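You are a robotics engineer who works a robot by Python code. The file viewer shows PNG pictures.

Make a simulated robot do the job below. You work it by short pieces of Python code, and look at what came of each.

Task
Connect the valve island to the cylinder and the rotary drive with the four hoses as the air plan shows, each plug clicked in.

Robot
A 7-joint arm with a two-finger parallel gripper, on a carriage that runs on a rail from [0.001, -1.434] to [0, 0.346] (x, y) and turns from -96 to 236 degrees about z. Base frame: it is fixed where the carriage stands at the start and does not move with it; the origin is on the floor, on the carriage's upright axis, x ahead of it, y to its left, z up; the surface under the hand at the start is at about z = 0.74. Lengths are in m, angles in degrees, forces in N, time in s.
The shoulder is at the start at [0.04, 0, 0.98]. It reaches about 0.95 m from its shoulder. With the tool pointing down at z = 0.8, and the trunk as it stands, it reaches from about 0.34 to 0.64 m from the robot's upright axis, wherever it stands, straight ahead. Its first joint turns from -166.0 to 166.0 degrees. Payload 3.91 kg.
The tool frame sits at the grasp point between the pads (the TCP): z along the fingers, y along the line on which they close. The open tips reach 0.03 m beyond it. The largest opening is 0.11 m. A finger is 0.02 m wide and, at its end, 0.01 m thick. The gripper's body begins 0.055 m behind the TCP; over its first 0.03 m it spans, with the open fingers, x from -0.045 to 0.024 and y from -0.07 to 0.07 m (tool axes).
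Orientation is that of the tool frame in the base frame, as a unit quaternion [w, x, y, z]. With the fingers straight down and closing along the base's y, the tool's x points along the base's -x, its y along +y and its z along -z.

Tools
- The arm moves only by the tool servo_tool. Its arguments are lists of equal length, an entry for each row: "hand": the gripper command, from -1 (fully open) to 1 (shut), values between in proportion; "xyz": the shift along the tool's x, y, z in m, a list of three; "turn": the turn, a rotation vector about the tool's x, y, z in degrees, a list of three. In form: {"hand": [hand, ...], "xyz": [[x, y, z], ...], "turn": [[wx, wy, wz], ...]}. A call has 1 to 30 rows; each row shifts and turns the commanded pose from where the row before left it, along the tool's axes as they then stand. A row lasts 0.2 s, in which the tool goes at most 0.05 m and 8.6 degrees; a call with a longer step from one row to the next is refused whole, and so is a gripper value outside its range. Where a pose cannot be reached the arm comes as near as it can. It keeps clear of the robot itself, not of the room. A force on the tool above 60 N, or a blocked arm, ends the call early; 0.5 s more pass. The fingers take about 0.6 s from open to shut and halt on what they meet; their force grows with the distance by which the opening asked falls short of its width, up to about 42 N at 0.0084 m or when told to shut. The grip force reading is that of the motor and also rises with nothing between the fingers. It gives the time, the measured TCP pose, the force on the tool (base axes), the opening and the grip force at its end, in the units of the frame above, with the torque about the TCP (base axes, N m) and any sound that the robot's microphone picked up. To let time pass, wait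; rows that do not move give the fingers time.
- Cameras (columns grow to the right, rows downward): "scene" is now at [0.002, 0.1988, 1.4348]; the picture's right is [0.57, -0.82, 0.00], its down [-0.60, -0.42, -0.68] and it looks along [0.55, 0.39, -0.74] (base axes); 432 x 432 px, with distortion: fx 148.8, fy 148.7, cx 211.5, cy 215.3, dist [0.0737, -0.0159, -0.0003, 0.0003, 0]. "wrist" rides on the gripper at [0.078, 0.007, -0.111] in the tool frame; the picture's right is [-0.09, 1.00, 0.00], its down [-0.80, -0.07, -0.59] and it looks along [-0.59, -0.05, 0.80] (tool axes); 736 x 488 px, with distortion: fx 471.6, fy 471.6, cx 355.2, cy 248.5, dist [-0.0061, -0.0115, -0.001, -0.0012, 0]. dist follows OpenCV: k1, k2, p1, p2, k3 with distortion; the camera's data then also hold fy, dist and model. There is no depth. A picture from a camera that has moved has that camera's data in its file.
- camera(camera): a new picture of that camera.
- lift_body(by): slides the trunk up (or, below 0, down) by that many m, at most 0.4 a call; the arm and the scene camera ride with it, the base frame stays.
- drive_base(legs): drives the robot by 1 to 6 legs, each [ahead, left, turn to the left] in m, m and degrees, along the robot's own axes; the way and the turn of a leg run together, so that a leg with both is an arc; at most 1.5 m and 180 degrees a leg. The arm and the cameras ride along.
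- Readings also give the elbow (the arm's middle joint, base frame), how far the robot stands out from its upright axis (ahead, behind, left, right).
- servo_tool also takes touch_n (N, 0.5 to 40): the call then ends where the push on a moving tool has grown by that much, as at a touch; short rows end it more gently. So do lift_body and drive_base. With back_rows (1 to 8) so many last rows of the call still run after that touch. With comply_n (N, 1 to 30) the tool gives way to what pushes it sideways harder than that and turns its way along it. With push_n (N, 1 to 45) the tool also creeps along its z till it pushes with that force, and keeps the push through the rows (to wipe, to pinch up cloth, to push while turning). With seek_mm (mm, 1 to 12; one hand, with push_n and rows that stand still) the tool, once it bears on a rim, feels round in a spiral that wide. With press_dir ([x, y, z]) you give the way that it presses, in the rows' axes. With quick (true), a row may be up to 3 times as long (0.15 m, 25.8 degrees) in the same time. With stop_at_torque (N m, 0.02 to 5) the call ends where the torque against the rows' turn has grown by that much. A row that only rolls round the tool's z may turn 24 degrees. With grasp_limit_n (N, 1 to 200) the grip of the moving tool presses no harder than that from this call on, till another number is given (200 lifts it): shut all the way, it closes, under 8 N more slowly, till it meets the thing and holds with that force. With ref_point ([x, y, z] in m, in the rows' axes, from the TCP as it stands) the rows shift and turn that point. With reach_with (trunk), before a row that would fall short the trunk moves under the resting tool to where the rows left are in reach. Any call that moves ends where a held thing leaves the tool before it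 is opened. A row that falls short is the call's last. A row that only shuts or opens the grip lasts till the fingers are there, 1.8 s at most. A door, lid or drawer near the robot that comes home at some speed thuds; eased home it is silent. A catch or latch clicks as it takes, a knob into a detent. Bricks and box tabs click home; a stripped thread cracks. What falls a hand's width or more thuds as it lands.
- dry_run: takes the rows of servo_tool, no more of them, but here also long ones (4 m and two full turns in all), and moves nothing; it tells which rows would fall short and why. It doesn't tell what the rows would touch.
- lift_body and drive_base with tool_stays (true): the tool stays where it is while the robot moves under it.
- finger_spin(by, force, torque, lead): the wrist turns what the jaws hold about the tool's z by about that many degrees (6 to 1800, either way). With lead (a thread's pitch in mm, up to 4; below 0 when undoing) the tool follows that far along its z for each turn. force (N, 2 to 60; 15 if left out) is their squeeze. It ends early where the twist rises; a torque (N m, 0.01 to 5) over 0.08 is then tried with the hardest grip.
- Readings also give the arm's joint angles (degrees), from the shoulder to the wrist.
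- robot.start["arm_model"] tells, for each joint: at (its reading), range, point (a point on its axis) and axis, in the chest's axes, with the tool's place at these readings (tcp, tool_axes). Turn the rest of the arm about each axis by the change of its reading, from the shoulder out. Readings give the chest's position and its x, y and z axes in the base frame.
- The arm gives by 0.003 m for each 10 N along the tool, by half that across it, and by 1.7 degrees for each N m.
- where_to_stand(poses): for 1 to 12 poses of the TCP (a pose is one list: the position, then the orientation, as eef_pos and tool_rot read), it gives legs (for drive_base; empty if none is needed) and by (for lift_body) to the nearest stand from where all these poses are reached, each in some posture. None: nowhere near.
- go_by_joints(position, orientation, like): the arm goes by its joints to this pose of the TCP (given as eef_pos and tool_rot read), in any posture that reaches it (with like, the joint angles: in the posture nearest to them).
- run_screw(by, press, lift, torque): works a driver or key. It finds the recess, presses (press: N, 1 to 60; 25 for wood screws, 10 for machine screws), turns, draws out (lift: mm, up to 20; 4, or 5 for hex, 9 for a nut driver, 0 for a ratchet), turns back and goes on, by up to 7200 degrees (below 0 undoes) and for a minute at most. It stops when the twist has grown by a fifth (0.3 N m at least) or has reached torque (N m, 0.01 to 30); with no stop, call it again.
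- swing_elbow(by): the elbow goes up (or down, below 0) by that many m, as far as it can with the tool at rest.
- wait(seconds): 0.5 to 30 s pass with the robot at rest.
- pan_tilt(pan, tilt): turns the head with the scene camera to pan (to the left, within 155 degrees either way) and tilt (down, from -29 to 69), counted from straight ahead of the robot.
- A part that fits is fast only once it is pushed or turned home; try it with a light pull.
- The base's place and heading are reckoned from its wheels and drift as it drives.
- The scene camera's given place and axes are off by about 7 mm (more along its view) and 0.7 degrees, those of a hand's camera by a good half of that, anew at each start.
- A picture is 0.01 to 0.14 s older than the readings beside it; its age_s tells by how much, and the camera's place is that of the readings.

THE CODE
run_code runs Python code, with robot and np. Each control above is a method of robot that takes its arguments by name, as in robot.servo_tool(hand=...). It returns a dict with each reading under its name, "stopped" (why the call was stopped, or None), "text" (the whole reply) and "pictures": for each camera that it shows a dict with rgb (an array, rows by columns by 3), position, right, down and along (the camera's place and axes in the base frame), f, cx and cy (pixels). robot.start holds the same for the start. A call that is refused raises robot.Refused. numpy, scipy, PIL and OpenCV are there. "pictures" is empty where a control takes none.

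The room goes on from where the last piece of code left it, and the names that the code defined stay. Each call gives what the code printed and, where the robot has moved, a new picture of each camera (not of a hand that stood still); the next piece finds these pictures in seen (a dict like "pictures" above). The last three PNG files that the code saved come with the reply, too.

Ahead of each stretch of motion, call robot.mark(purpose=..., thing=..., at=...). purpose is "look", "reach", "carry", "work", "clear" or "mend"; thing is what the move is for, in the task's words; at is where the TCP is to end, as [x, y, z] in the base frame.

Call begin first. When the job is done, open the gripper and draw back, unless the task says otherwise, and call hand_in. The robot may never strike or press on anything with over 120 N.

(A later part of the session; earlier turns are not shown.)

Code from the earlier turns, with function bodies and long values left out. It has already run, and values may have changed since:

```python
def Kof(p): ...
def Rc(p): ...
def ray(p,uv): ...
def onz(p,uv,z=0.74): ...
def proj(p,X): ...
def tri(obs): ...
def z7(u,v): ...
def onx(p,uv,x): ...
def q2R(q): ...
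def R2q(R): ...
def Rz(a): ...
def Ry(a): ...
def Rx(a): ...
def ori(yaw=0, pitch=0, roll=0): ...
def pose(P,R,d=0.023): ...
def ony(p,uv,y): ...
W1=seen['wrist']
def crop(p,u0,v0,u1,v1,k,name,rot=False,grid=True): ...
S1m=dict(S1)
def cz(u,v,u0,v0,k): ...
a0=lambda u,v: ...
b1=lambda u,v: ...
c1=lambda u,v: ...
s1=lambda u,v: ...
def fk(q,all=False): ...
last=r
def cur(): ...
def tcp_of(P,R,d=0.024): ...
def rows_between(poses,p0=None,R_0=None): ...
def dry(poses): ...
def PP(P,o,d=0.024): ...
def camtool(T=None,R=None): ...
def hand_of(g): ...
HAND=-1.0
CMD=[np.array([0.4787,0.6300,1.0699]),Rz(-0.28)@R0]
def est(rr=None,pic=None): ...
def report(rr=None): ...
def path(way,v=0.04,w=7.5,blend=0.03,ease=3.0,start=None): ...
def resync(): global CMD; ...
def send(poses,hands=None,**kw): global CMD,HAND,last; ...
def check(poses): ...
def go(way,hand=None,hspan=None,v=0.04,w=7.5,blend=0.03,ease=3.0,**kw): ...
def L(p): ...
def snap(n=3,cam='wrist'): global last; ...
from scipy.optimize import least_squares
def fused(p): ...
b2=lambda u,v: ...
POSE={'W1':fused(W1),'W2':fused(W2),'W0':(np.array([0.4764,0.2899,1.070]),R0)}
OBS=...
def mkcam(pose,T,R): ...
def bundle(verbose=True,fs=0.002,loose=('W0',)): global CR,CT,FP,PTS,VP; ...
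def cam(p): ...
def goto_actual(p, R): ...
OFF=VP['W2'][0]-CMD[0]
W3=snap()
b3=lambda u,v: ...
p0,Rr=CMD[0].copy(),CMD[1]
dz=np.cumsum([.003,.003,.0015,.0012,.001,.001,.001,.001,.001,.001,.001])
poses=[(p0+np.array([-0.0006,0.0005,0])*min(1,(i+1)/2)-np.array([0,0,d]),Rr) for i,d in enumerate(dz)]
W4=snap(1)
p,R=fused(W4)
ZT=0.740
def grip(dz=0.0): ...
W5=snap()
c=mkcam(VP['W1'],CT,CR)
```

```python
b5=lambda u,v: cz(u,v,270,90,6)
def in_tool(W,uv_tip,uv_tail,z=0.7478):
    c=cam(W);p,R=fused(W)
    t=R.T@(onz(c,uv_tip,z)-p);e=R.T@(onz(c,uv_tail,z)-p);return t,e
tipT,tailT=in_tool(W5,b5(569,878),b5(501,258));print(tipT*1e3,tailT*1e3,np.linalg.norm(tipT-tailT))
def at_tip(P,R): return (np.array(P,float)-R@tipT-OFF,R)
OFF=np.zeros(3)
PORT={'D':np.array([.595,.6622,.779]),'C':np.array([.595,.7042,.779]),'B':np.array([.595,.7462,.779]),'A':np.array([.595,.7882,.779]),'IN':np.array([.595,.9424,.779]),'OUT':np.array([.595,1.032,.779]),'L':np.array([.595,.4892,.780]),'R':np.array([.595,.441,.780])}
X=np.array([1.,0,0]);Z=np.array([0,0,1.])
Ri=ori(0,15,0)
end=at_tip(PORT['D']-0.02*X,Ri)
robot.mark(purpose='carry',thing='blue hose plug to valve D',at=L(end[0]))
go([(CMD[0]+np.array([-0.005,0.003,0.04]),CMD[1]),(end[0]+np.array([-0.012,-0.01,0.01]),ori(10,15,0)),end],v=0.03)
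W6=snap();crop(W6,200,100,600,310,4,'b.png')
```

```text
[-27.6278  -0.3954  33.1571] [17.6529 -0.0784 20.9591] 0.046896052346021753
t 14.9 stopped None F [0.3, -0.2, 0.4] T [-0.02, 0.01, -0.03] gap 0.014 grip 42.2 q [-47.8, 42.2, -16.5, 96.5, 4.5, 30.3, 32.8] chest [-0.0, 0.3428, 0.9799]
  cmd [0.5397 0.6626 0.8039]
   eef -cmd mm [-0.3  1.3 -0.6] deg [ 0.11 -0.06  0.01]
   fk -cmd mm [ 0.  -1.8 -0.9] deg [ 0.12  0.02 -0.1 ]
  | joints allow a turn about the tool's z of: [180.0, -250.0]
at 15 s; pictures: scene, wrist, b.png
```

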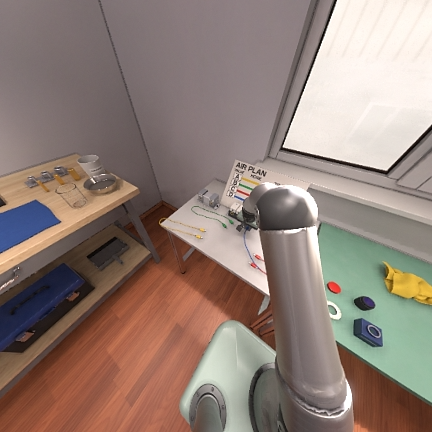

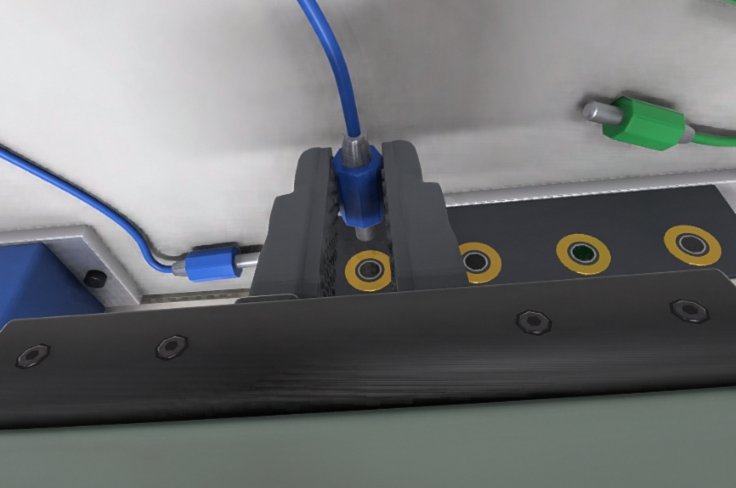

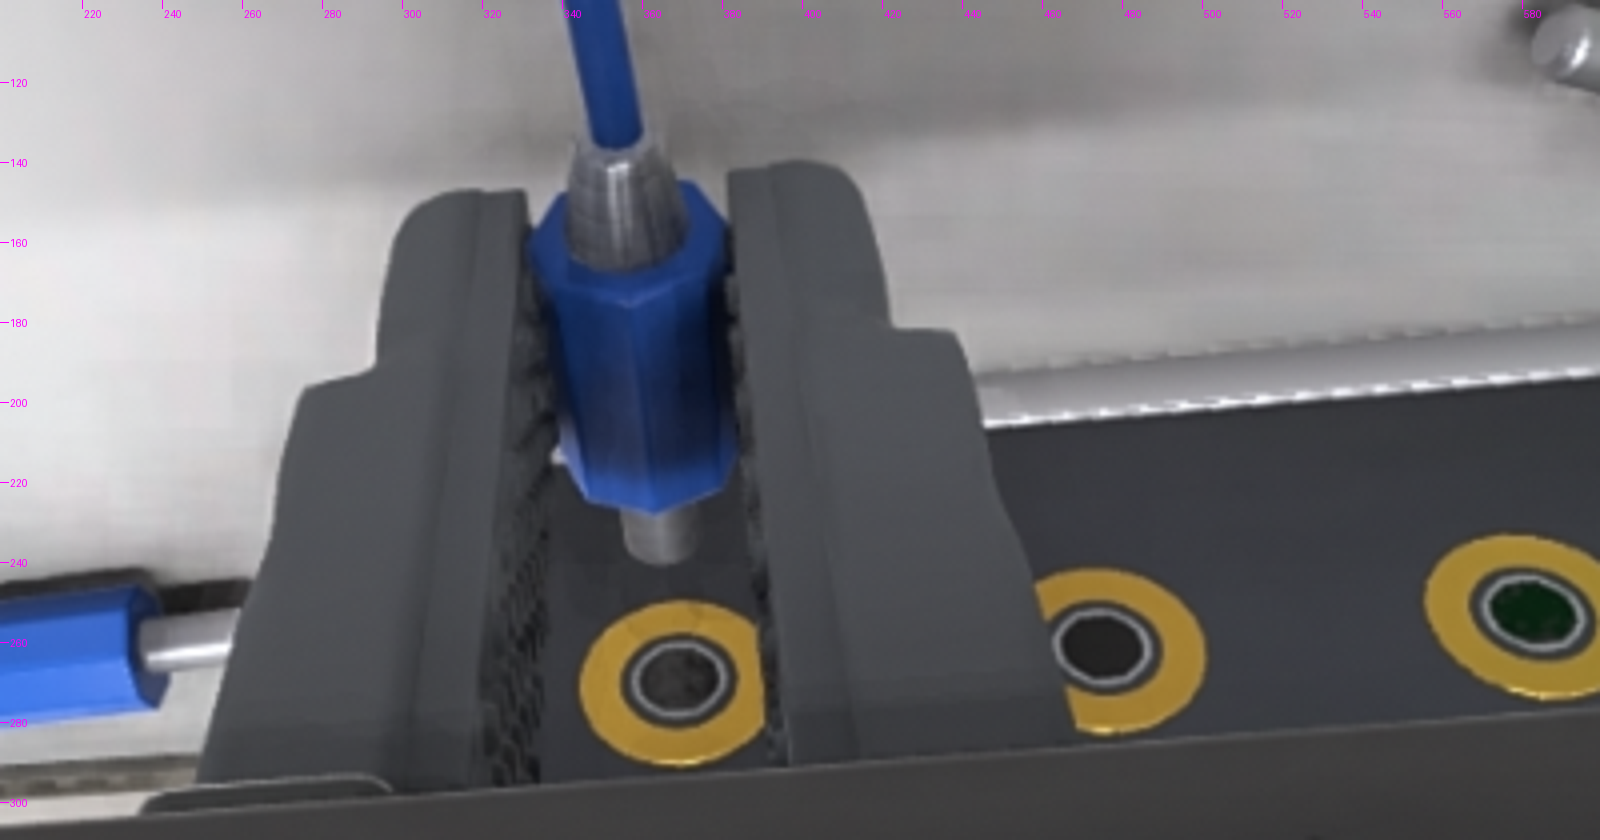

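```python
from scipy.ndimage import map_coordinates, gaussian_filter1d
def ring(W,c,P0,verbose=False):
    im=W['rgb'].astype(float);yel=(im[...,0]+im[...,1])/2-im[...,2]
    P=np.array(P0,float)
    for it in range(4):
        pts=[];rs=np.arange(0.003,0.0135,0.0001)
        for a in np.radians(np.arange(0,360,7.5)):
            d=np.array([0,np.cos(a),np.sin(a)]);uv=proj(c,P+rs[:,None]*d)
            if uv.min()<0 or uv[:,0].max()>735 or uv[:,1].max()>487: continue
            y=map_coordinates(yel,[uv[:,1],uv[:,0]],order=1);m=y.max()
            if m<45: continue
            k=y.argmax();lo=y[:k+1].min();hi=y[k:].min()
            i=k
            while i>0 and y[i]>(m+lo)/2:i-=1
            j=k
            while j<len(y)-1 and y[j]>(m+hi)/2:j+=1
            if i>0 and m-lo>35: pts.append((0,*(P+(rs[i]+.00005)*d)[1:]))
            if j<len(y)-1 and m-hi>35: pts.append((1,*(P+(rs[j]-.00005)*d)[1:]))
        pts=np.array(pts)
        f=lambda x:(np.hypot(pts[:,1]-x[0],pts[:,2]-x[1])-np.where(pts[:,0]==0,x[2],x[3]))*1e3
        so=least_squares(f,[P[1],P[2],.0058,.0098],loss='cauchy',f_scale=.15,x_scale=1e-3);P[1:]=so.x[:2]
    if verbose: print('ring',P,'r',so.x[2:]*1e3,'n',len(pts),'med',np.median(np.abs(so.fun)).round(2))
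    return P,proj(c,P)[0]
c6=cam(W6);c1_=mkcam(VP['W1'],CT,CR)
POSE['W6']=fused(W6)
for n,uv6,uv1 in [('D',(369.4,269.4),b1(902,606)),('C',(475.1,261.4),b1(1086,589)),('B',(582.9,252.4),b1(1273,571)),('A',(692,244),None)]:
    P,u6=ring(W6,c6,onx(c6,uv6,.595),True);print(u6,uv6)
    if uv1:
        P,u1=ring(W1,c1_,onx(c1_,uv1,.595),True);print(u1,uv1);OBS[n]={'W6':tuple(u6),'W1':tuple(u1)}
crop(W6,0,200,260,320,5,'a.png')
bundle()
```

```text
ring [0.595  0.6622 0.7791] r [ 5.8954 10.004 ] n 96 med 0.05
[369.2513 269.6049] (369.4, 269.4)
ring [0.595  0.662  0.7788] r [ 5.2945 10.8204] n 96 med 0.14
[404.9748 151.074 ] (405.125, 151.125)
ring [0.595  0.7043 0.779 ] r [5.8943 9.9763] n 72 med 0.04
[475.0371 261.3396] (475.1, 261.4)
ring [0.595  0.7041 0.7787] r [ 5.2763 10.7969] n 96 med 0.16
[451.1072 146.7373] (451.125, 146.875)
ring [0.595  0.7463 0.7789] r [ 5.9046 10.0172] n 96 med 0.05
[582.7339 252.8865] (582.9, 252.4)
ring [0.595  0.7462 0.7787] r [ 5.3216 10.848 ] n 96 med 0.13
[497.7798 142.4055] (497.875, 142.375)
ring [0.595  0.7884 0.7788] r [ 5.9157 10.028 ] n 96 med 0.04
[691.8323 244.2073] (692, 244)
cost 7.157752422362833 dT mm [-6.4166 -1.3621  1.5525] +- [1.5586 0.5214 1.9269] dR [ 0.0764 -0.0078  0.4025] finger [-0.1123  0.1711  0.3356 -0.2619] [1.2518 0.2667 1.7903 0.1378]
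W1 [-0.141  -0.1795  0.0227] [-0.031   0.0202 -0.0152]
W2 [-0.0698  0.2434  0.0811] [0.0005 0.015  0.0058]
W0 [ 2.8848 -1.0089  0.0225] [ 0.0149 -0.0176  0.3192]
W3 [ 0.1783 -0.0074 -0.1217] [-0.0021 -0.0036 -0.0169]
W6 [-0.0065 -0.0391 -0.0051] [-0.0005  0.0002 -0.0007]
screw [0.6244 0.6281 0.751 ] [0.8 1.  2.4] [(0.6, 0.2), (-0.1, -0.0), (0.0, -0.3)]
pc_f [0.5949 0.6205 0.7476] [0.6 0.9 2.4] [(0.1, 0.2), (0.1, -0.0)]
pc_b [0.6538 0.6196 0.7479] [1.  1.  2.4] [(0.4, -0.4), (-0.1, -0.1), (-0.3, -0.1)]
b1tip [0.6032 0.5904 0.7476] [0.7 0.9 2.5] [(-0.2, 0.2), (0.1, 0.1), (0.2, 0.0)]
b1tail [0.6099 0.5451 0.7491] [0.8 0.9 2.6] [(-0.8, 0.4), (-0.0, -0.1), (0.2, 0.3)]
b2tip [0.5524 0.5829 0.7476] [0.5 0.8 2.3] [(-0.3, 0.6), (0.0, -0.4), (0.0, 0.3), (0.1, -0.1)]
b2tail [0.5593 0.5371 0.7482] [0.5 0.8 2.4] [(-0.5, -0.3), (-0.2, -0.2), (-0.2, 0.2)]
L [0.5951 0.4893 0.78  ] [0.9 0.9 2.6] [(-0.0, -0.1), (0.0, 0.1)]
dpc [0.595  0.5308 0.7475] [0.7 0.9 2.5] [(0.9, -0.5), (-0.2, 0.3), (-0.1, -0.2)]
b2rt [0.5579 0.5463 0.757 ] [0.5 1.3 2.6] [(-0.1, 0.0), (0.1, -0.0)]
b2ft [0.5547 0.572  0.7538] [0.5 1.4 2.6] [(-0.4, 0.0), (0.3, -0.0)]
b1rt [0.6068 0.5528 0.7577] [0.7 1.3 2.6] [(0.1, 0.0), (-0.1, -0.0)]
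r1tip [0.4368 0.5714 0.7473] [1.7 1.6 2.7] [(0.2, -0.1), (-0.2, 0.1)]
D [0.5948 0.6622 0.7792] [1.4 0.6 2.4] [(-0.0, -0.0), (0.0, 0.0)]
C [0.5948 0.7042 0.7791] [1.5 0.7 2.5] [(-0.0, 0.0), (0.1, -0.0)]
B [0.5948 0.7462 0.779 ] [1.4 1.  2.4] [(0.0, -0.0), (-0.0, 0.0)]
at 15 s; pictures: a.png
```

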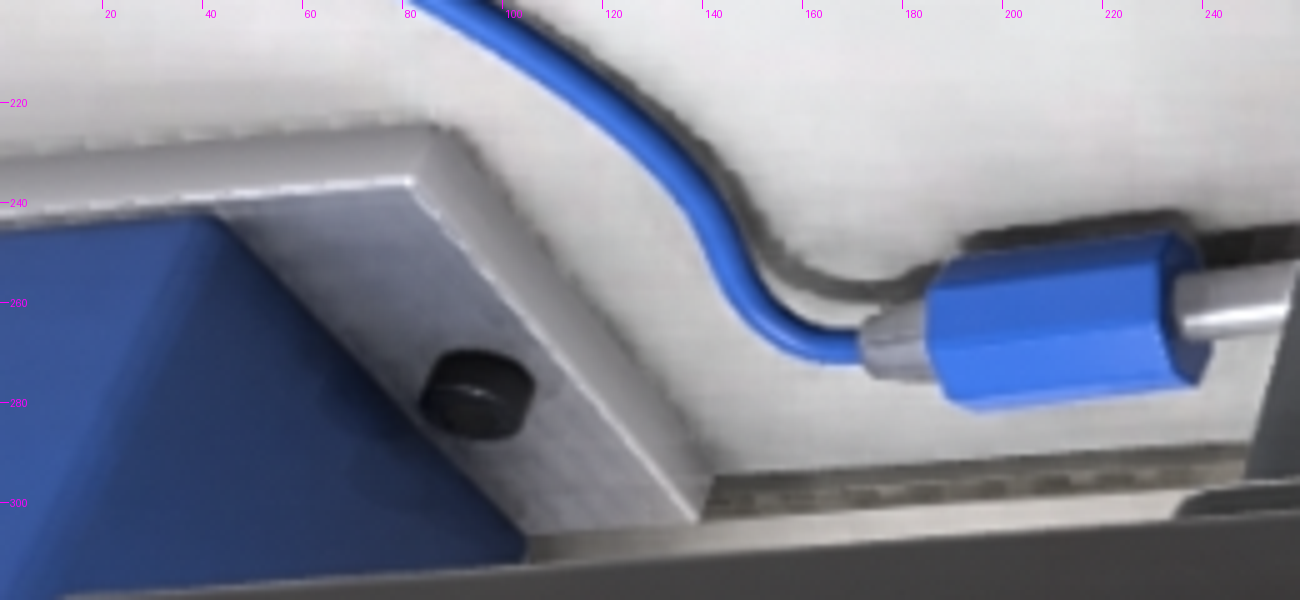

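```python
p,R=VP['W6'];tip=p+R@tipT;print('tip',tip,'axis',R@(tipT-tailT)/np.linalg.norm(tipT-tailT))
PORT.update(D=np.array([.595,.6622,.7791]),C=np.array([.595,.7043,.779]),B=np.array([.595,.7463,.7789]),A=np.array([.595,.7884,.7788]))
err=PORT['D']-tip;print(err)
robot.mark(purpose='work',thing='blue hose plug into valve D',at=L(CMD[0]+err+0.013*X))
p0,Rr=CMD[0].copy(),CMD[1];lat=err*np.array([0,1,1])
dx=np.cumsum([.004,.005,.005,.003]+[.002]*10)
send([(p0+lat*min(1,(i+1)/3)+X*d,Rr) for i,d in enumerate(dx)],touch_n=8);report()
W7=snap();p,R=fused(W7);print('tip',p+R@tipT);crop(W7,270,120,450,300,6,'b.png')
```

```text
tip [0.5747 0.6618 0.7784] axis [ 1.     -0.0068 -0.0002]
[0.0203 0.0004 0.0007]
STOPPED stopped in row 13: the force on the tool changed by as much as was asked; the commanded pose now lies on the row's line, as far along as the tool got
t 17.9 stopped stopped in row 13: the force on the tool changed by as much as was asked; the commanded pose now lies on the row's line, as far along as the tool got F [0.4, 0.9, 0.4] T [0.04, 0.03, 0.05] gap 0.014 grip 42.3 q [-44.8, 44.9, -15.5, 90.5, 4.8, 33.5, 30.9] chest [-0.0001, 0.3428, 0.9799]
  cmd [0.5688 0.6625 0.8036]
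   eef -cmd mm [-0.6  1.4 -0.4] deg [-0.04  0.1   0.07]
   fk -cmd mm [ 0.6 -1.4  0.4] deg [ 0.04 -0.1  -0.07]
  | joints allow a turn about the tool's z of: [180.0, -250.0]
  | stopped in row 13: the force on the tool changed by as much as was asked; the commanded pose now lies on the row's line, as far along as the tool got
tip [0.6035 0.6622 0.7788]
at 18 s; pictures: scene, wrist, b.png
```

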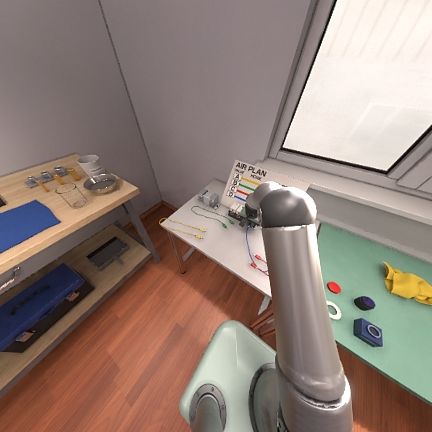

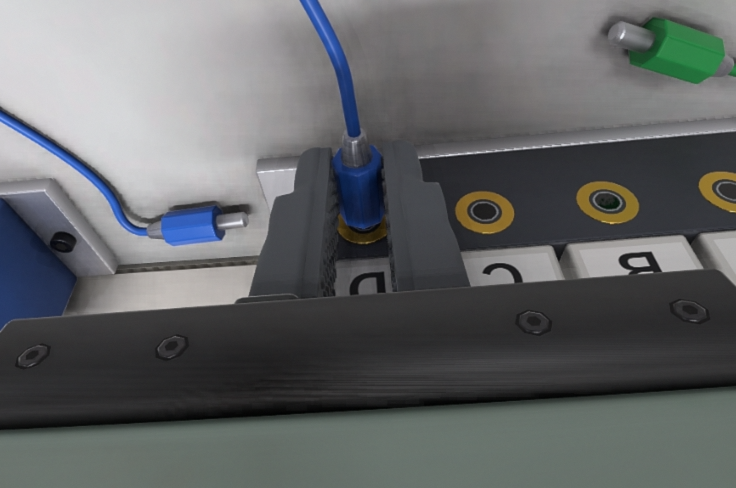

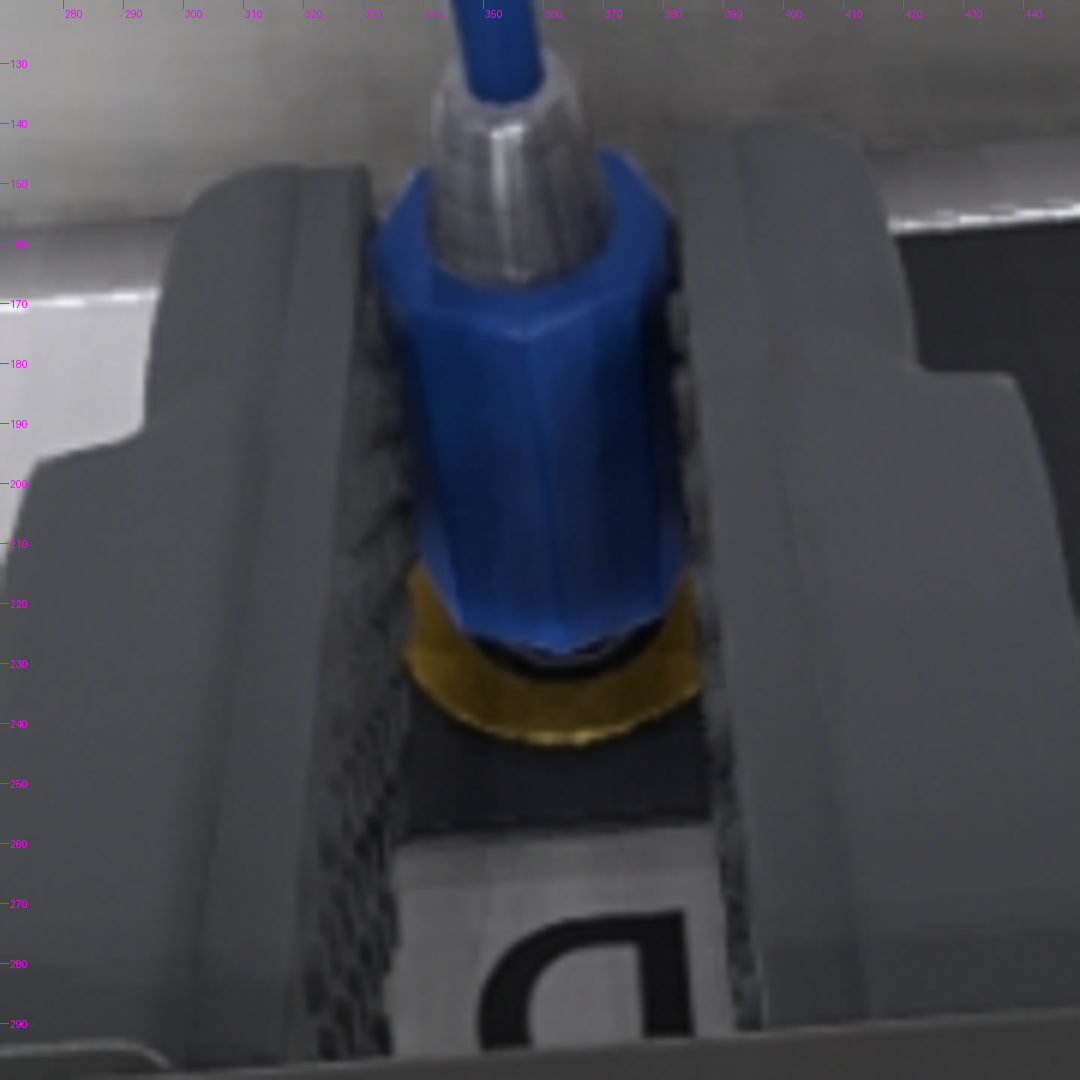

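```python
p0,Rr=CMD[0].copy(),CMD[1]
dx=np.cumsum([.002,.0015,.0015]+[.001]*7)
send([(p0+X*d,Rr) for d in dx],touch_n=28);report()
W8=snap();p,R=fused(W8);print('tip',p+R@tipT);crop(W8,270,120,450,300,6,'b.png')
```

```text
t 20.2 stopped None F [-16.4, -4.7, 4.5] T [-0.1, 0.2, -0.1] gap 0.014 grip 41.7 q [-44.4, 45.9, -15.4, 88.7, 4.8, 34.9, 30.8] chest [-0.001, 0.3424, 0.9801]
  cmd [0.5808 0.6625 0.8036]
   eef -cmd mm [-7.2  0.2  0.7] deg [-0.36  0.33 -0.08]
   fk -cmd mm [-6.1 -0.1 -1.3] deg [-0.36  0.39 -0.15]
  | joints allow a turn about the tool's z of: [180.0, -250.0]
  | heard: snap
tip [0.6088 0.6622 0.7783]
at 20 s; pictures: scene, wrist, b.png
```

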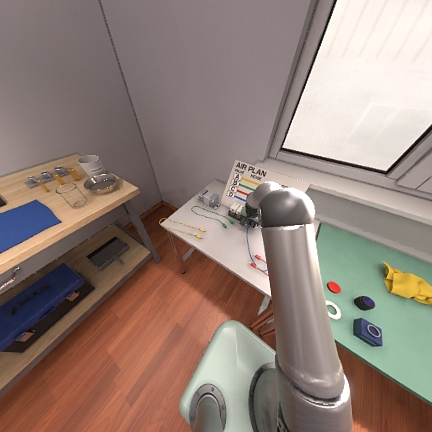

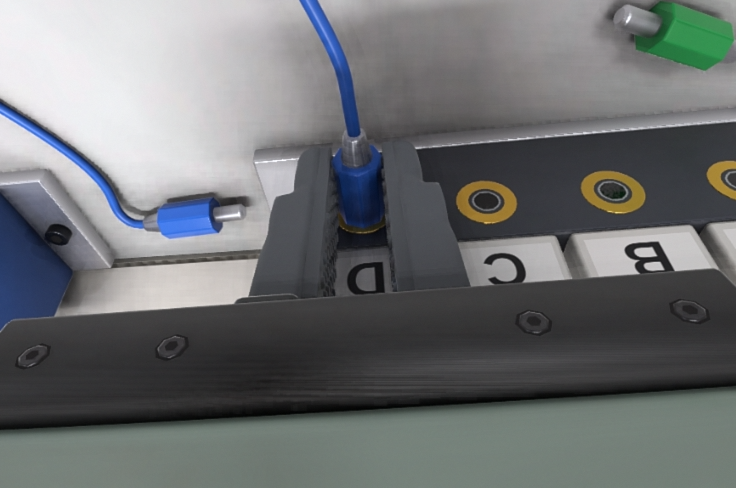

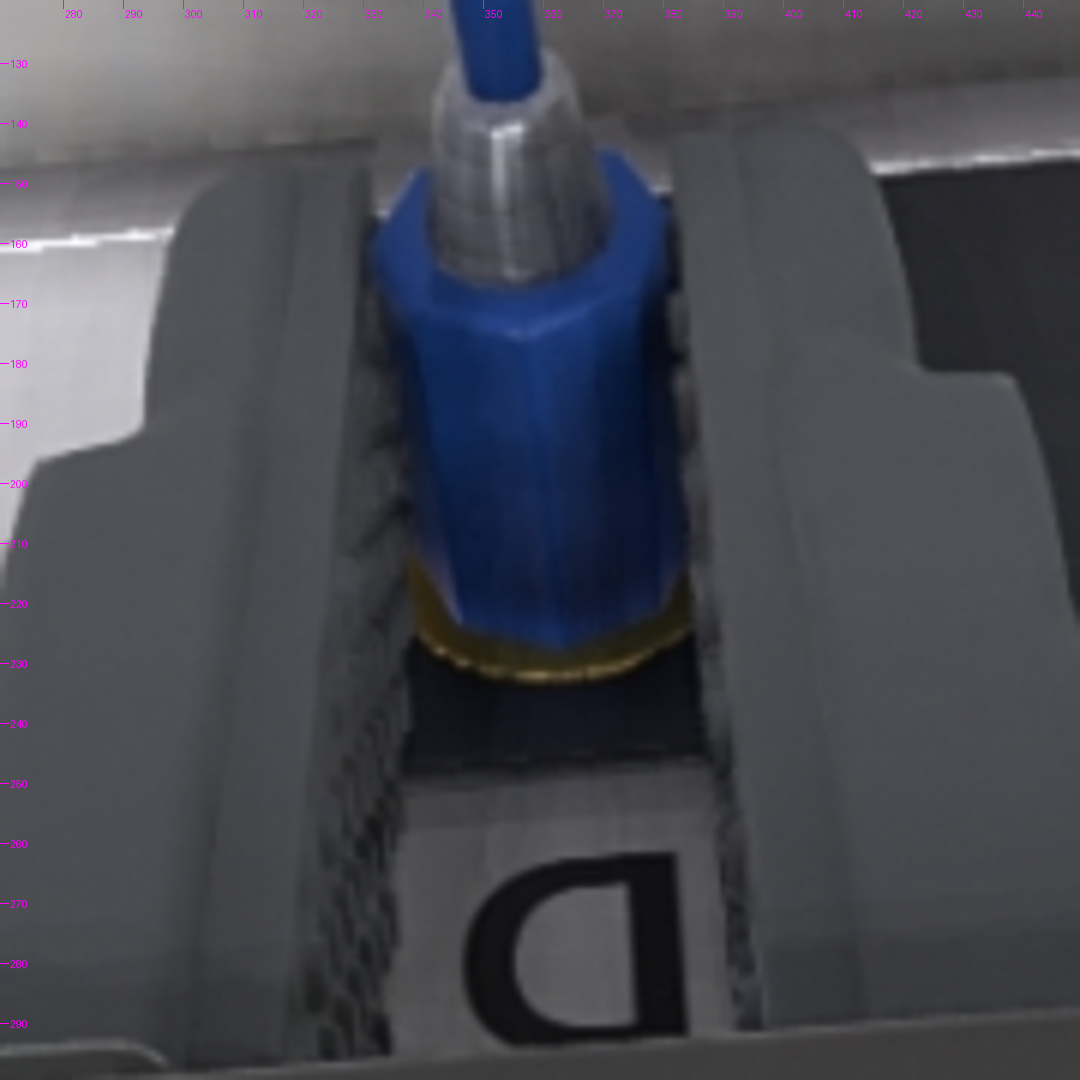

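```python
p0,Rr=CMD[0].copy(),CMD[1]
dx=np.cumsum([.003,.003,.0015,.001,0,0,0])
send([(p0-X*d,Rr) for d in dx]);report()
W9=snap();p,R=fused(W9);print('tip',p+R@tipT)
for W in (W7,W8,W9):
    c=cam(W);ring(W,c,PORT['C'],True)
crop(W9,130,170,290,270,8,'a.png')
```

```text
t 21.7 stopped None F [6.3, 1.2, -1.7] T [0.04, -0.1, 0.05] gap 0.014 grip 42.0 q [-44.8, 45.3, -15.7, 90.1, 4.6, 33.1, 31.0] chest [-0.0001, 0.3429, 0.9803]
  cmd [0.5723 0.6625 0.8036]
   eef -cmd mm [0.8 0.  0.2] deg [-0.13 -0.71 -0.05]
   fk -cmd mm [ 0.9 -1.5 -0.9] deg [-0.04 -0.64 -0.05]
  | mean force: [5.24, 1.83, -1.14]
  | joints allow a turn about the tool's z of: [180.0, -250.0]
tip [0.6084 0.6617 0.7786]
ring [0.595  0.7048 0.7789] r [ 5.9154 10.0265] n 96 med 0.06
ring [0.595  0.7047 0.7786] r [ 5.9146 10.0232] n 96 med 0.05
ring [0.595  0.7044 0.7784] r [ 5.9423 10.0568] n 96 med 0.01
at 22 s; pictures: scene, wrist, a.png
```

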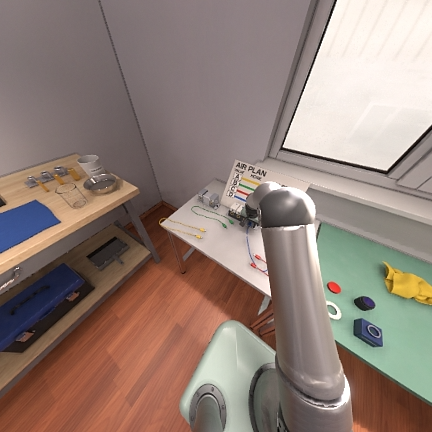

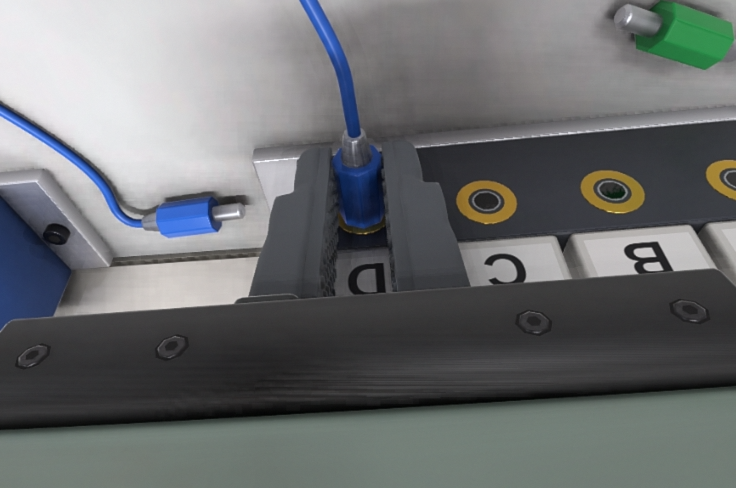

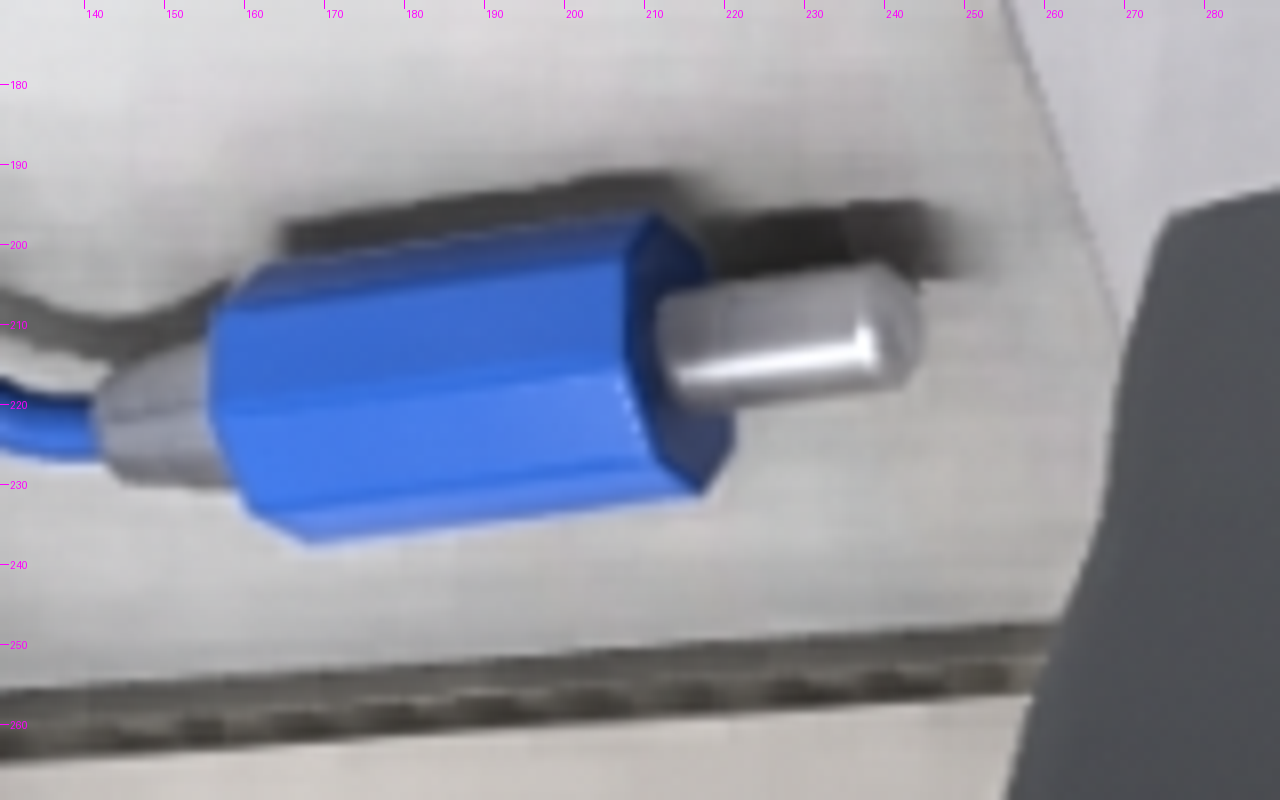

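```python
c9=cam(W9);a9=lambda u,v: cz(u,v,130,170,8)
print('b1',onz(c9,a9(897,326),.7478),onz(c9,a9(100,420),.7478))
c1_=mkcam(VP['W1'],CT,CR);c0_=mkcam(VP['W0'],CT,CR)
print('drive top fl',tri([(c1_,b1(222,757)),(c0_,a0(945,620))]))
print('drive top fr',onx(c0_,a0(492,652),.595),'back',onz(c0_,a0(468,888),.826),onz(c1_,(250,243),.826))
print('valve top',onx(c1_,b1(1205,660),.595),'cyl top',onx(c1_,c1(1238,718),.595))
crop(W1,150,170,270,270,8,'a.png');crop(S1m,270,215,310,255,24,'b.png')
```

```text
b1 [0.6215 0.608  0.7478] [0.6238 0.562  0.7478]
drive top fl (array([0.5964, 0.5116, 0.8197]), [array([0. , 0.1]), array([ 0. , -0.1])])
drive top fr [0.595  0.4178 0.8208] back [0.6505 0.4176 0.826 ] [0.6501 0.5131 0.826 ]
valve top [0.595  0.7227 0.8185] cyl top [0.595  0.9243 0.8193]
at 22 s; pictures: a.png, b.png
```

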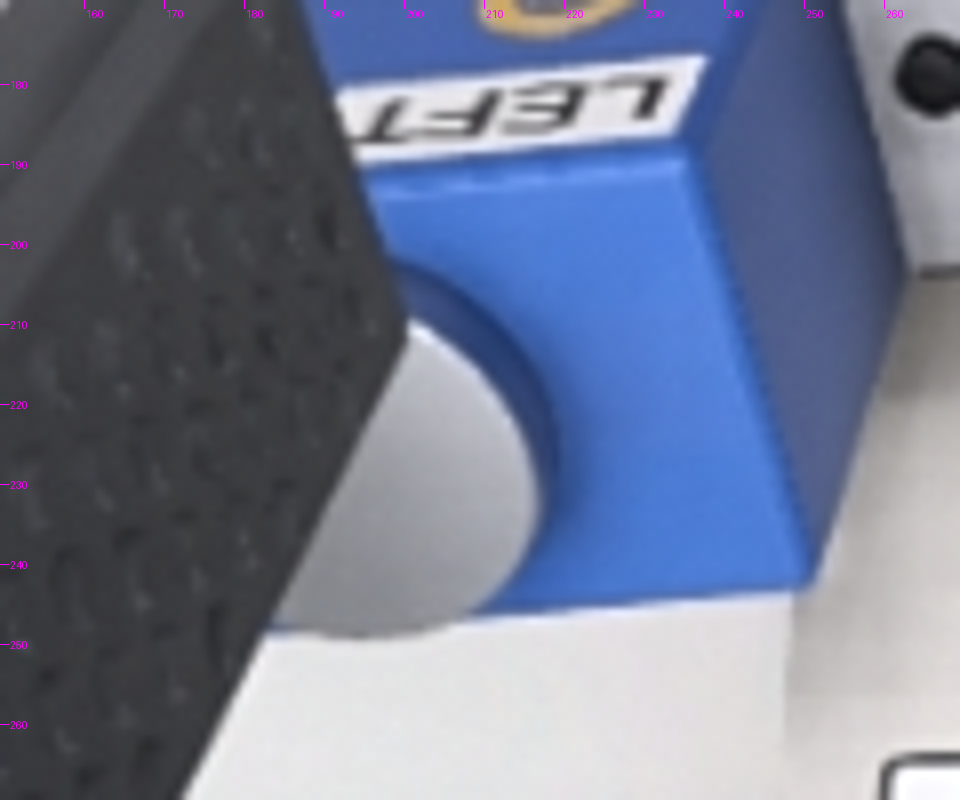

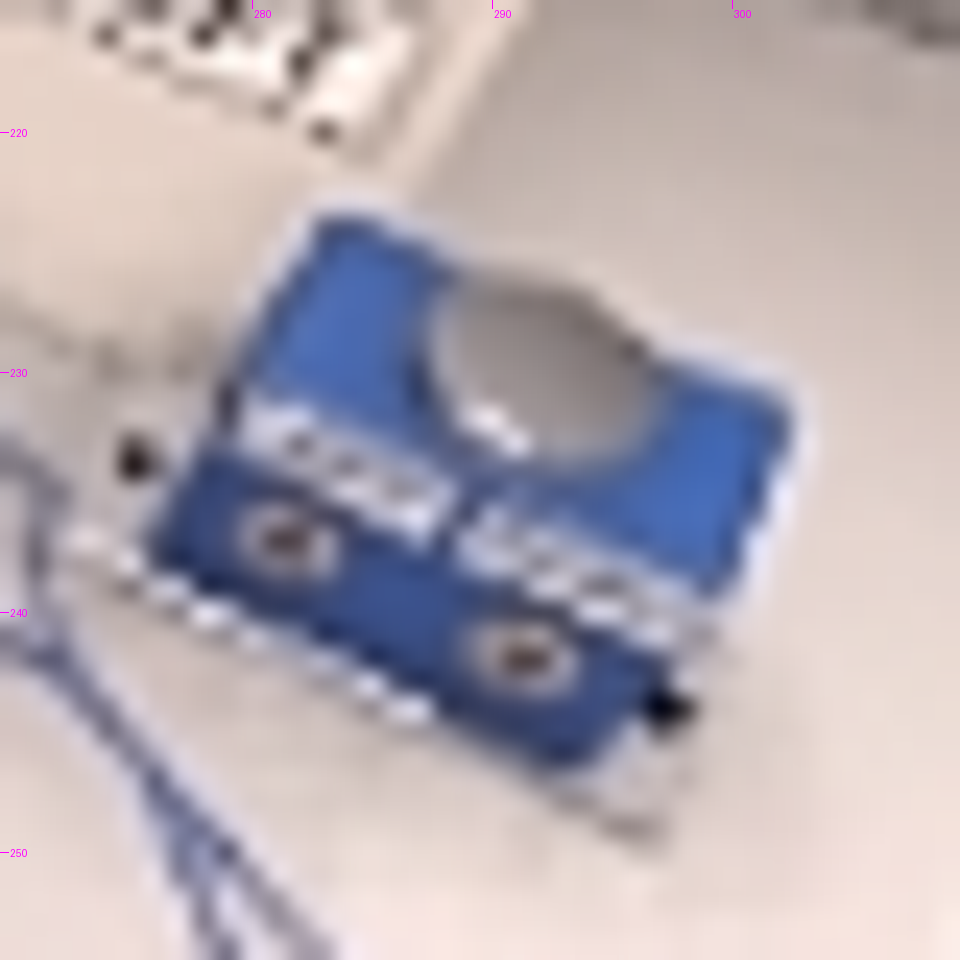

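```python
def grasp_pose(tip,yaw,pitch,front=0.0175,h0=0.0012):
    R=ori(yaw,pitch,0);a=np.array([np.cos(np.radians(yaw)),np.sin(np.radians(yaw)),0])
    low=np.array([tip[0],tip[1],ZT+h0])-a*(front+0.02*np.cos(np.radians(pitch)))
    return low-R@np.array([.01,0,.03]),R
def yaw_of(tip,tail): return float(np.degrees(np.arctan2(tip[1]-tail[1],tip[0]-tail[0])))
def release(gap=0.030,fwd=0.0013):
    p=CMD[0]+X*fwd;R=CMD[1]
    send([(p,R)]*3,[1,hand_of(gap),hand_of(gap)]);print('released gap',last['finger_gap'],last['wrist_force'],[l for l in last['text'].split('\n') if 'heard' in l])
t,e=onz(c9,a9(897,326),.7478),onz(c9,a9(100,420),.7478)
gp,gR=grasp_pose(t,yaw_of(t,e),8)
robot.mark(purpose='clear',thing='blue hose plug in valve D',at=L(CMD[0]+np.array([-0.012,0,0.04])))
release()
robot.mark(purpose='reach',thing='second blue hose plug',at=L(gp))
go([(CMD[0]+np.array([-0.012,0,0.045]),CMD[1]),(gp+np.array([-0.02,0.003,0.075]),ori(80,9,0)),(gp+Z*0.045,gR),(gp+Z*0.018,gR)],v=0.03,blend=0.02)
W10=snap();crop(W10,250,40,490,300,4,'b.png')
```

```text
released gap 0.0304 [-1.1, -0.6, 0.1] []
t 26.6 stopped None F [-0.5, 0.0, -0.1] T [0.0, 0.0, -0.05] gap 0.0304 grip 0.0 q [-8.7, 51.7, 18.2, 79.1, -9.0, 48.5, -67.6] chest [-0.0003, 0.3428, 0.9803]
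  cmd [0.6231 0.5765 0.7903]
   eef -cmd mm [-0.4  0.1  1.2] deg [-0.29 -0.3   0.09]
   fk -cmd mm [-0.6  0.1  0.3] deg [-0.14 -0.22  0.17]
  | joints allow a turn about the tool's z of: [280.0, -130.0]
at 27 s; pictures: scene, wrist, b.png
```

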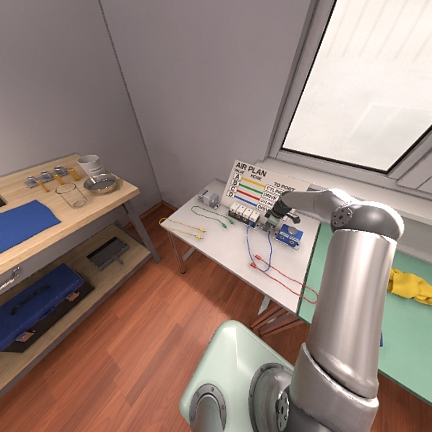

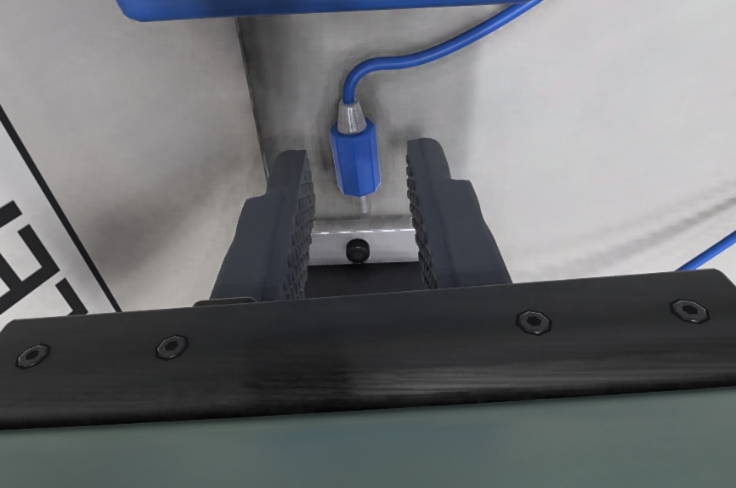

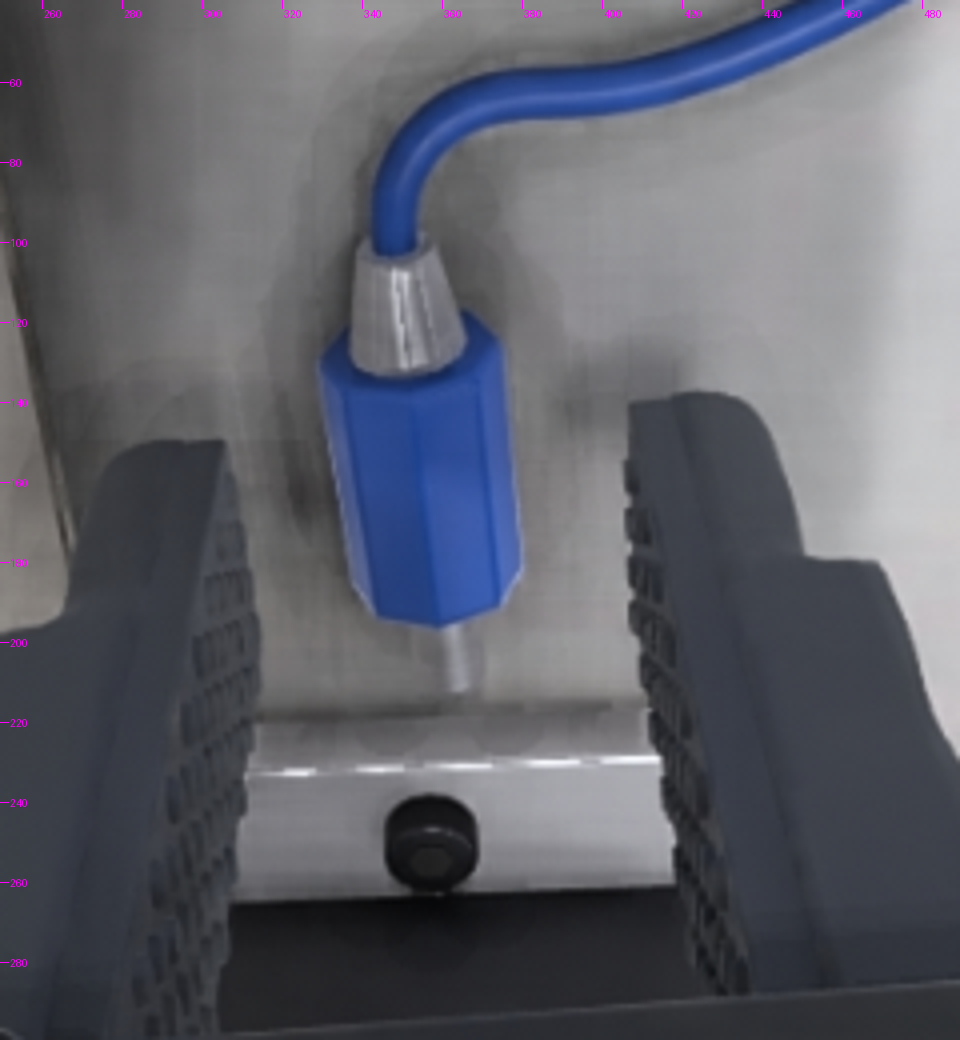

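```python
def plug_from(W,uv_rt,uv_ft,uv_tail=None):
    c=cam(W);rt=onz(c,uv_rt,.7556);ft=onz(c,uv_ft,.7556);a=(ft-rt)/np.linalg.norm(ft-rt)
    tip=(ft+rt)/2+a*0.0258;tip[2]=.7478
    print('len',np.linalg.norm(ft-rt),'tip',tip,'yaw',yaw_of(ft,rt), '' if uv_tail is None else ('tail',onz(c,uv_tail,.7478),yaw_of(tip,onz(c,uv_tail,.7478))))
    return tip,yaw_of(ft,rt)
print('ref (first plug, in hand):');plug_from(W5,b5(531,517),b5(560,833),b5(501,258));print(fused(W5)[0]+fused(W5)[1]@tipT)
k=lambda u,v: cz(u,v,250,40,4)
t,yw=plug_from(W10,k(415,392),k(441,627),k(397,238))
OFF=fused(W10)[0]-CMD[0];print(OFF)
```

```text
ref (first plug, in hand):
len 0.02387609851648279 tip [0.5534 0.5851 0.7478] yaw 97.59387516352521 ('tail', array([0.5602, 0.5381, 0.7478]), 98.28918694897735)
[0.5534 0.5845 0.7478]
len 0.023995987867894676 tip [0.6221 0.6089 0.7478] yaw 92.99765285247628 ('tail', array([0.6251, 0.5618, 0.7478]), 93.58592785408904)
[-0.0002  0.0003  0.0007]
at 27 s; pictures: none, as the robot has not moved
```

```python
def plug_from(W,uv_rt,uv_ft,uv_tail=None):
    c=cam(W);rt=onz(c,uv_rt,.7556);ft=onz(c,uv_ft,.7556);a=(ft-rt)/np.linalg.norm(ft-rt)
    tip=(ft+rt)/2+a*0.0253;tip[2]=.7478;yw=yaw_of(ft,rt)
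    if uv_tail is not None: yw=(yw+yaw_of(tip,onz(c,uv_tail,.7478)))/2
    print('len',np.linalg.norm(ft-rt),'tip',tip,'yaw',yw,yaw_of(ft,rt))
    return tip,yw
def pick(t,yw,pitch,off,front=0.0175):
    gp,gR=grasp_pose(t,yw,pitch,front)
    poses,fr=path([(gp-off,gR)],v=0.012,w=4,ease=2)
    h0=HAND;h1=hand_of(0.020)
    send(poses+[poses[-1]]*4,[h0]*len(poses)+[(h0+h1)/2,h1,1,1]);report()
    W=snap();p,R=fused(W);print('low corner',(p+R@np.array([.01,0,.03]))[2],'tipT pred',R.T@(t-p)*1e3)
    crop(W,270,90,450,300,6,'b.png');return W
t,yw=plug_from(W10,k(415,392),k(441,627),k(397,238))
W11=pick(t,yw,8,OFF*0.6)
```

```text
len 0.023995987867894676 tip [0.6221 0.6085 0.7478] yaw 93.29493698450366 92.99765285247628
t 28.7 stopped None F [0.2, 1.0, 0.0] T [0.04, -0.01, 0.0] gap 0.0143 grip 42.4 q [-8.8, 53.6, 17.9, 78.8, -9.5, 47.0, -67.9] chest [-0.0004, 0.3428, 0.9803]
  cmd [0.6241 0.5767 0.7719]
   eef -cmd mm [0.  0.2 0.4] deg [-0.21 -0.08  0.11]
   fk -cmd mm [-0.1 -1.4 -0.5] deg [-0.25 -0.23  0.04]
  | mean force: [-0.14, 0.12, 0.25]
  | joints allow a turn about the tool's z of: [280.0, -130.0]
low corner 0.7411591532418113 tipT pred [-28.7345  -0.3775  28.5993]
at 29 s; pictures: scene, wrist, b.png
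```

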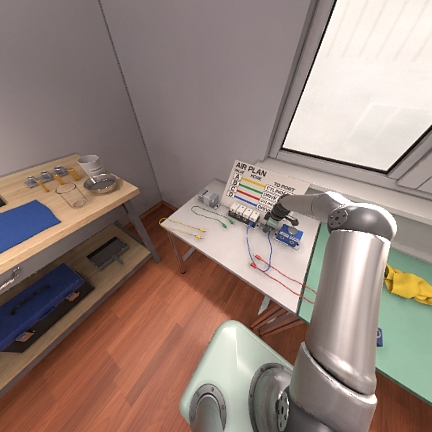

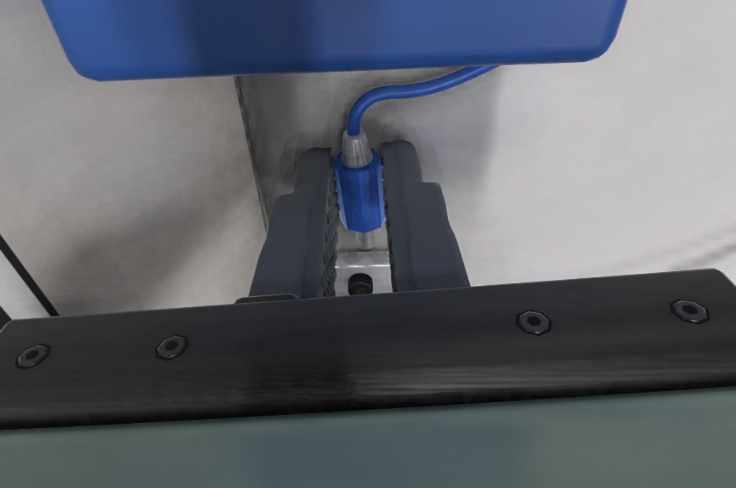

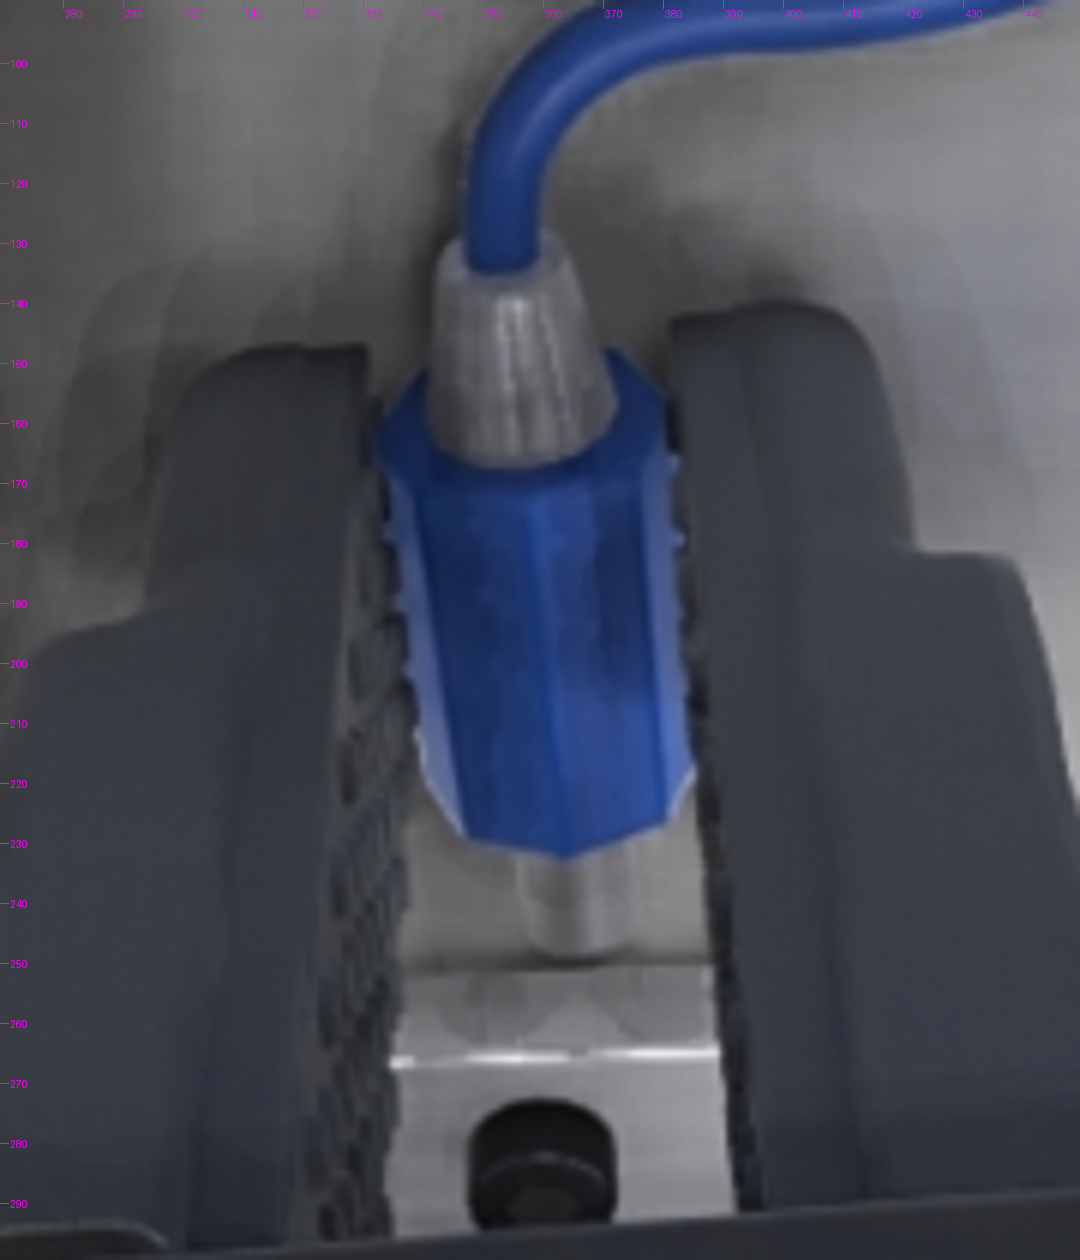

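```python
def set_tip(W,uv_rt,uv_ft,uv_tail):
    global tipT,axT
    t,yw=plug_from(W,uv_rt,uv_ft,uv_tail);p,R=fused(W)
    tipT=R.T@(t-p);axT=R.T@np.array([np.cos(np.radians(yw)),np.sin(np.radians(yw)),0]);print('tipT',tipT*1e3,'axT',axT,'pitch',np.degrees(np.arctan2(axT[2],-axT[0])))
set_tip(W11,b5(530,497),b5(567,860),b5(500,255))
OFF=np.array([0,0,-0.0004])
Ri=ori(0,8,0);end=at_tip(PORT['L']-0.02*X,Ri)
robot.mark(purpose='carry',thing='blue hose plug to DRIVE LEFT',at=L(end[0]))
go([(CMD[0]+np.array([-0.004,-0.002,0.04]),CMD[1]),(np.array([0.55,0.555,0.82]),ori(50,8,0)),(end[0]+np.array([-0.01,0.01,0.004]),ori(5,8,0)),end],v=0.03,blend=0.025)
W12=snap();c=cam(W12)
def aim(W,name):
    c=cam(W);P,uv=ring(W,c,PORT[name],True);p,R=fused(W);tip=p+R@tipT
    print('tip',tip,'axis',R@axT,'err mm',(P-tip)*1e3);return P,P-tip
P,err=aim(W12,'L');ring(W12,c,PORT['R'],True);crop(W12,200,100,600,310,4,'b.png')
```

```text
len 0.02419353751736257 tip [0.6216 0.6083 0.7478] yaw 93.39448020856449 93.01732219228901
tipT [-28.6197   0.1393  28.5817] axT [-0.9908  0.0003  0.1356] pitch 7.792240842930079
STOPPED stopped in row 8: the held thing left the tool; the commanded pose is now the measured one
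t 30.7 stopped stopped in row 8: the held thing left the tool; the commanded pose is now the measured one F [-0.1, -1.0, 0.7] T [-0.05, 0.04, 0.01] gap 0.0 grip 30.2 q [-11.9, 40.7, 12.1, 94.6, -3.2, 39.3, -43.5] chest [-0.0006, 0.3429, 0.9803]
  cmd [0.5748 0.5616 0.8171]
   eef -cmd mm [-0.1  0.8  0.7] deg [ 0.01 -0.02  0.02]
   fk -cmd mm [ 0.1 -0.8 -0.7] deg [-0.01  0.02 -0.02]
  | joints allow a turn about the tool's z of: [260.0, -170.0]
  | stopped in row 8: the held thing left the tool; the commanded pose is now the measured one
Traceback (most recent call last):
  File "code25", line 15, in <module>
    P,err=aim(W12,'L');ring(W12,c,PORT['R'],True);crop(W12,200,100,600,310,4,'b.png')
          ~~~^^^^^^^^^
  File "code25", line 13, in aim
    c=cam(W);P,uv=ring(W,c,PORT[name],True);p,R=fused(W);tip=p+R@tipT
                  ~~~~^^^^^^^^^^^^^^^^^^^^^
  File "code17", line 22, in ring
    so=least_squares(f,[P[1],P[2],.0058,.0098],loss='cauchy',f_scale=.15,x_scale=1e-3);P[1:]=so.x[:2]
  File "code17", line 21, in <lambda>
    f=lambda x:(np.hypot(pts[:,1]-x[0],pts[:,2]-x[1])-np.where(pts[:,0]==0,x[2],x[3]))*1e3
                         ~~~^^^^^
IndexError: too many indices for array: array is 1-dimensional, but 2 were indexed
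at 31 s; pictures: scene, wrist
```

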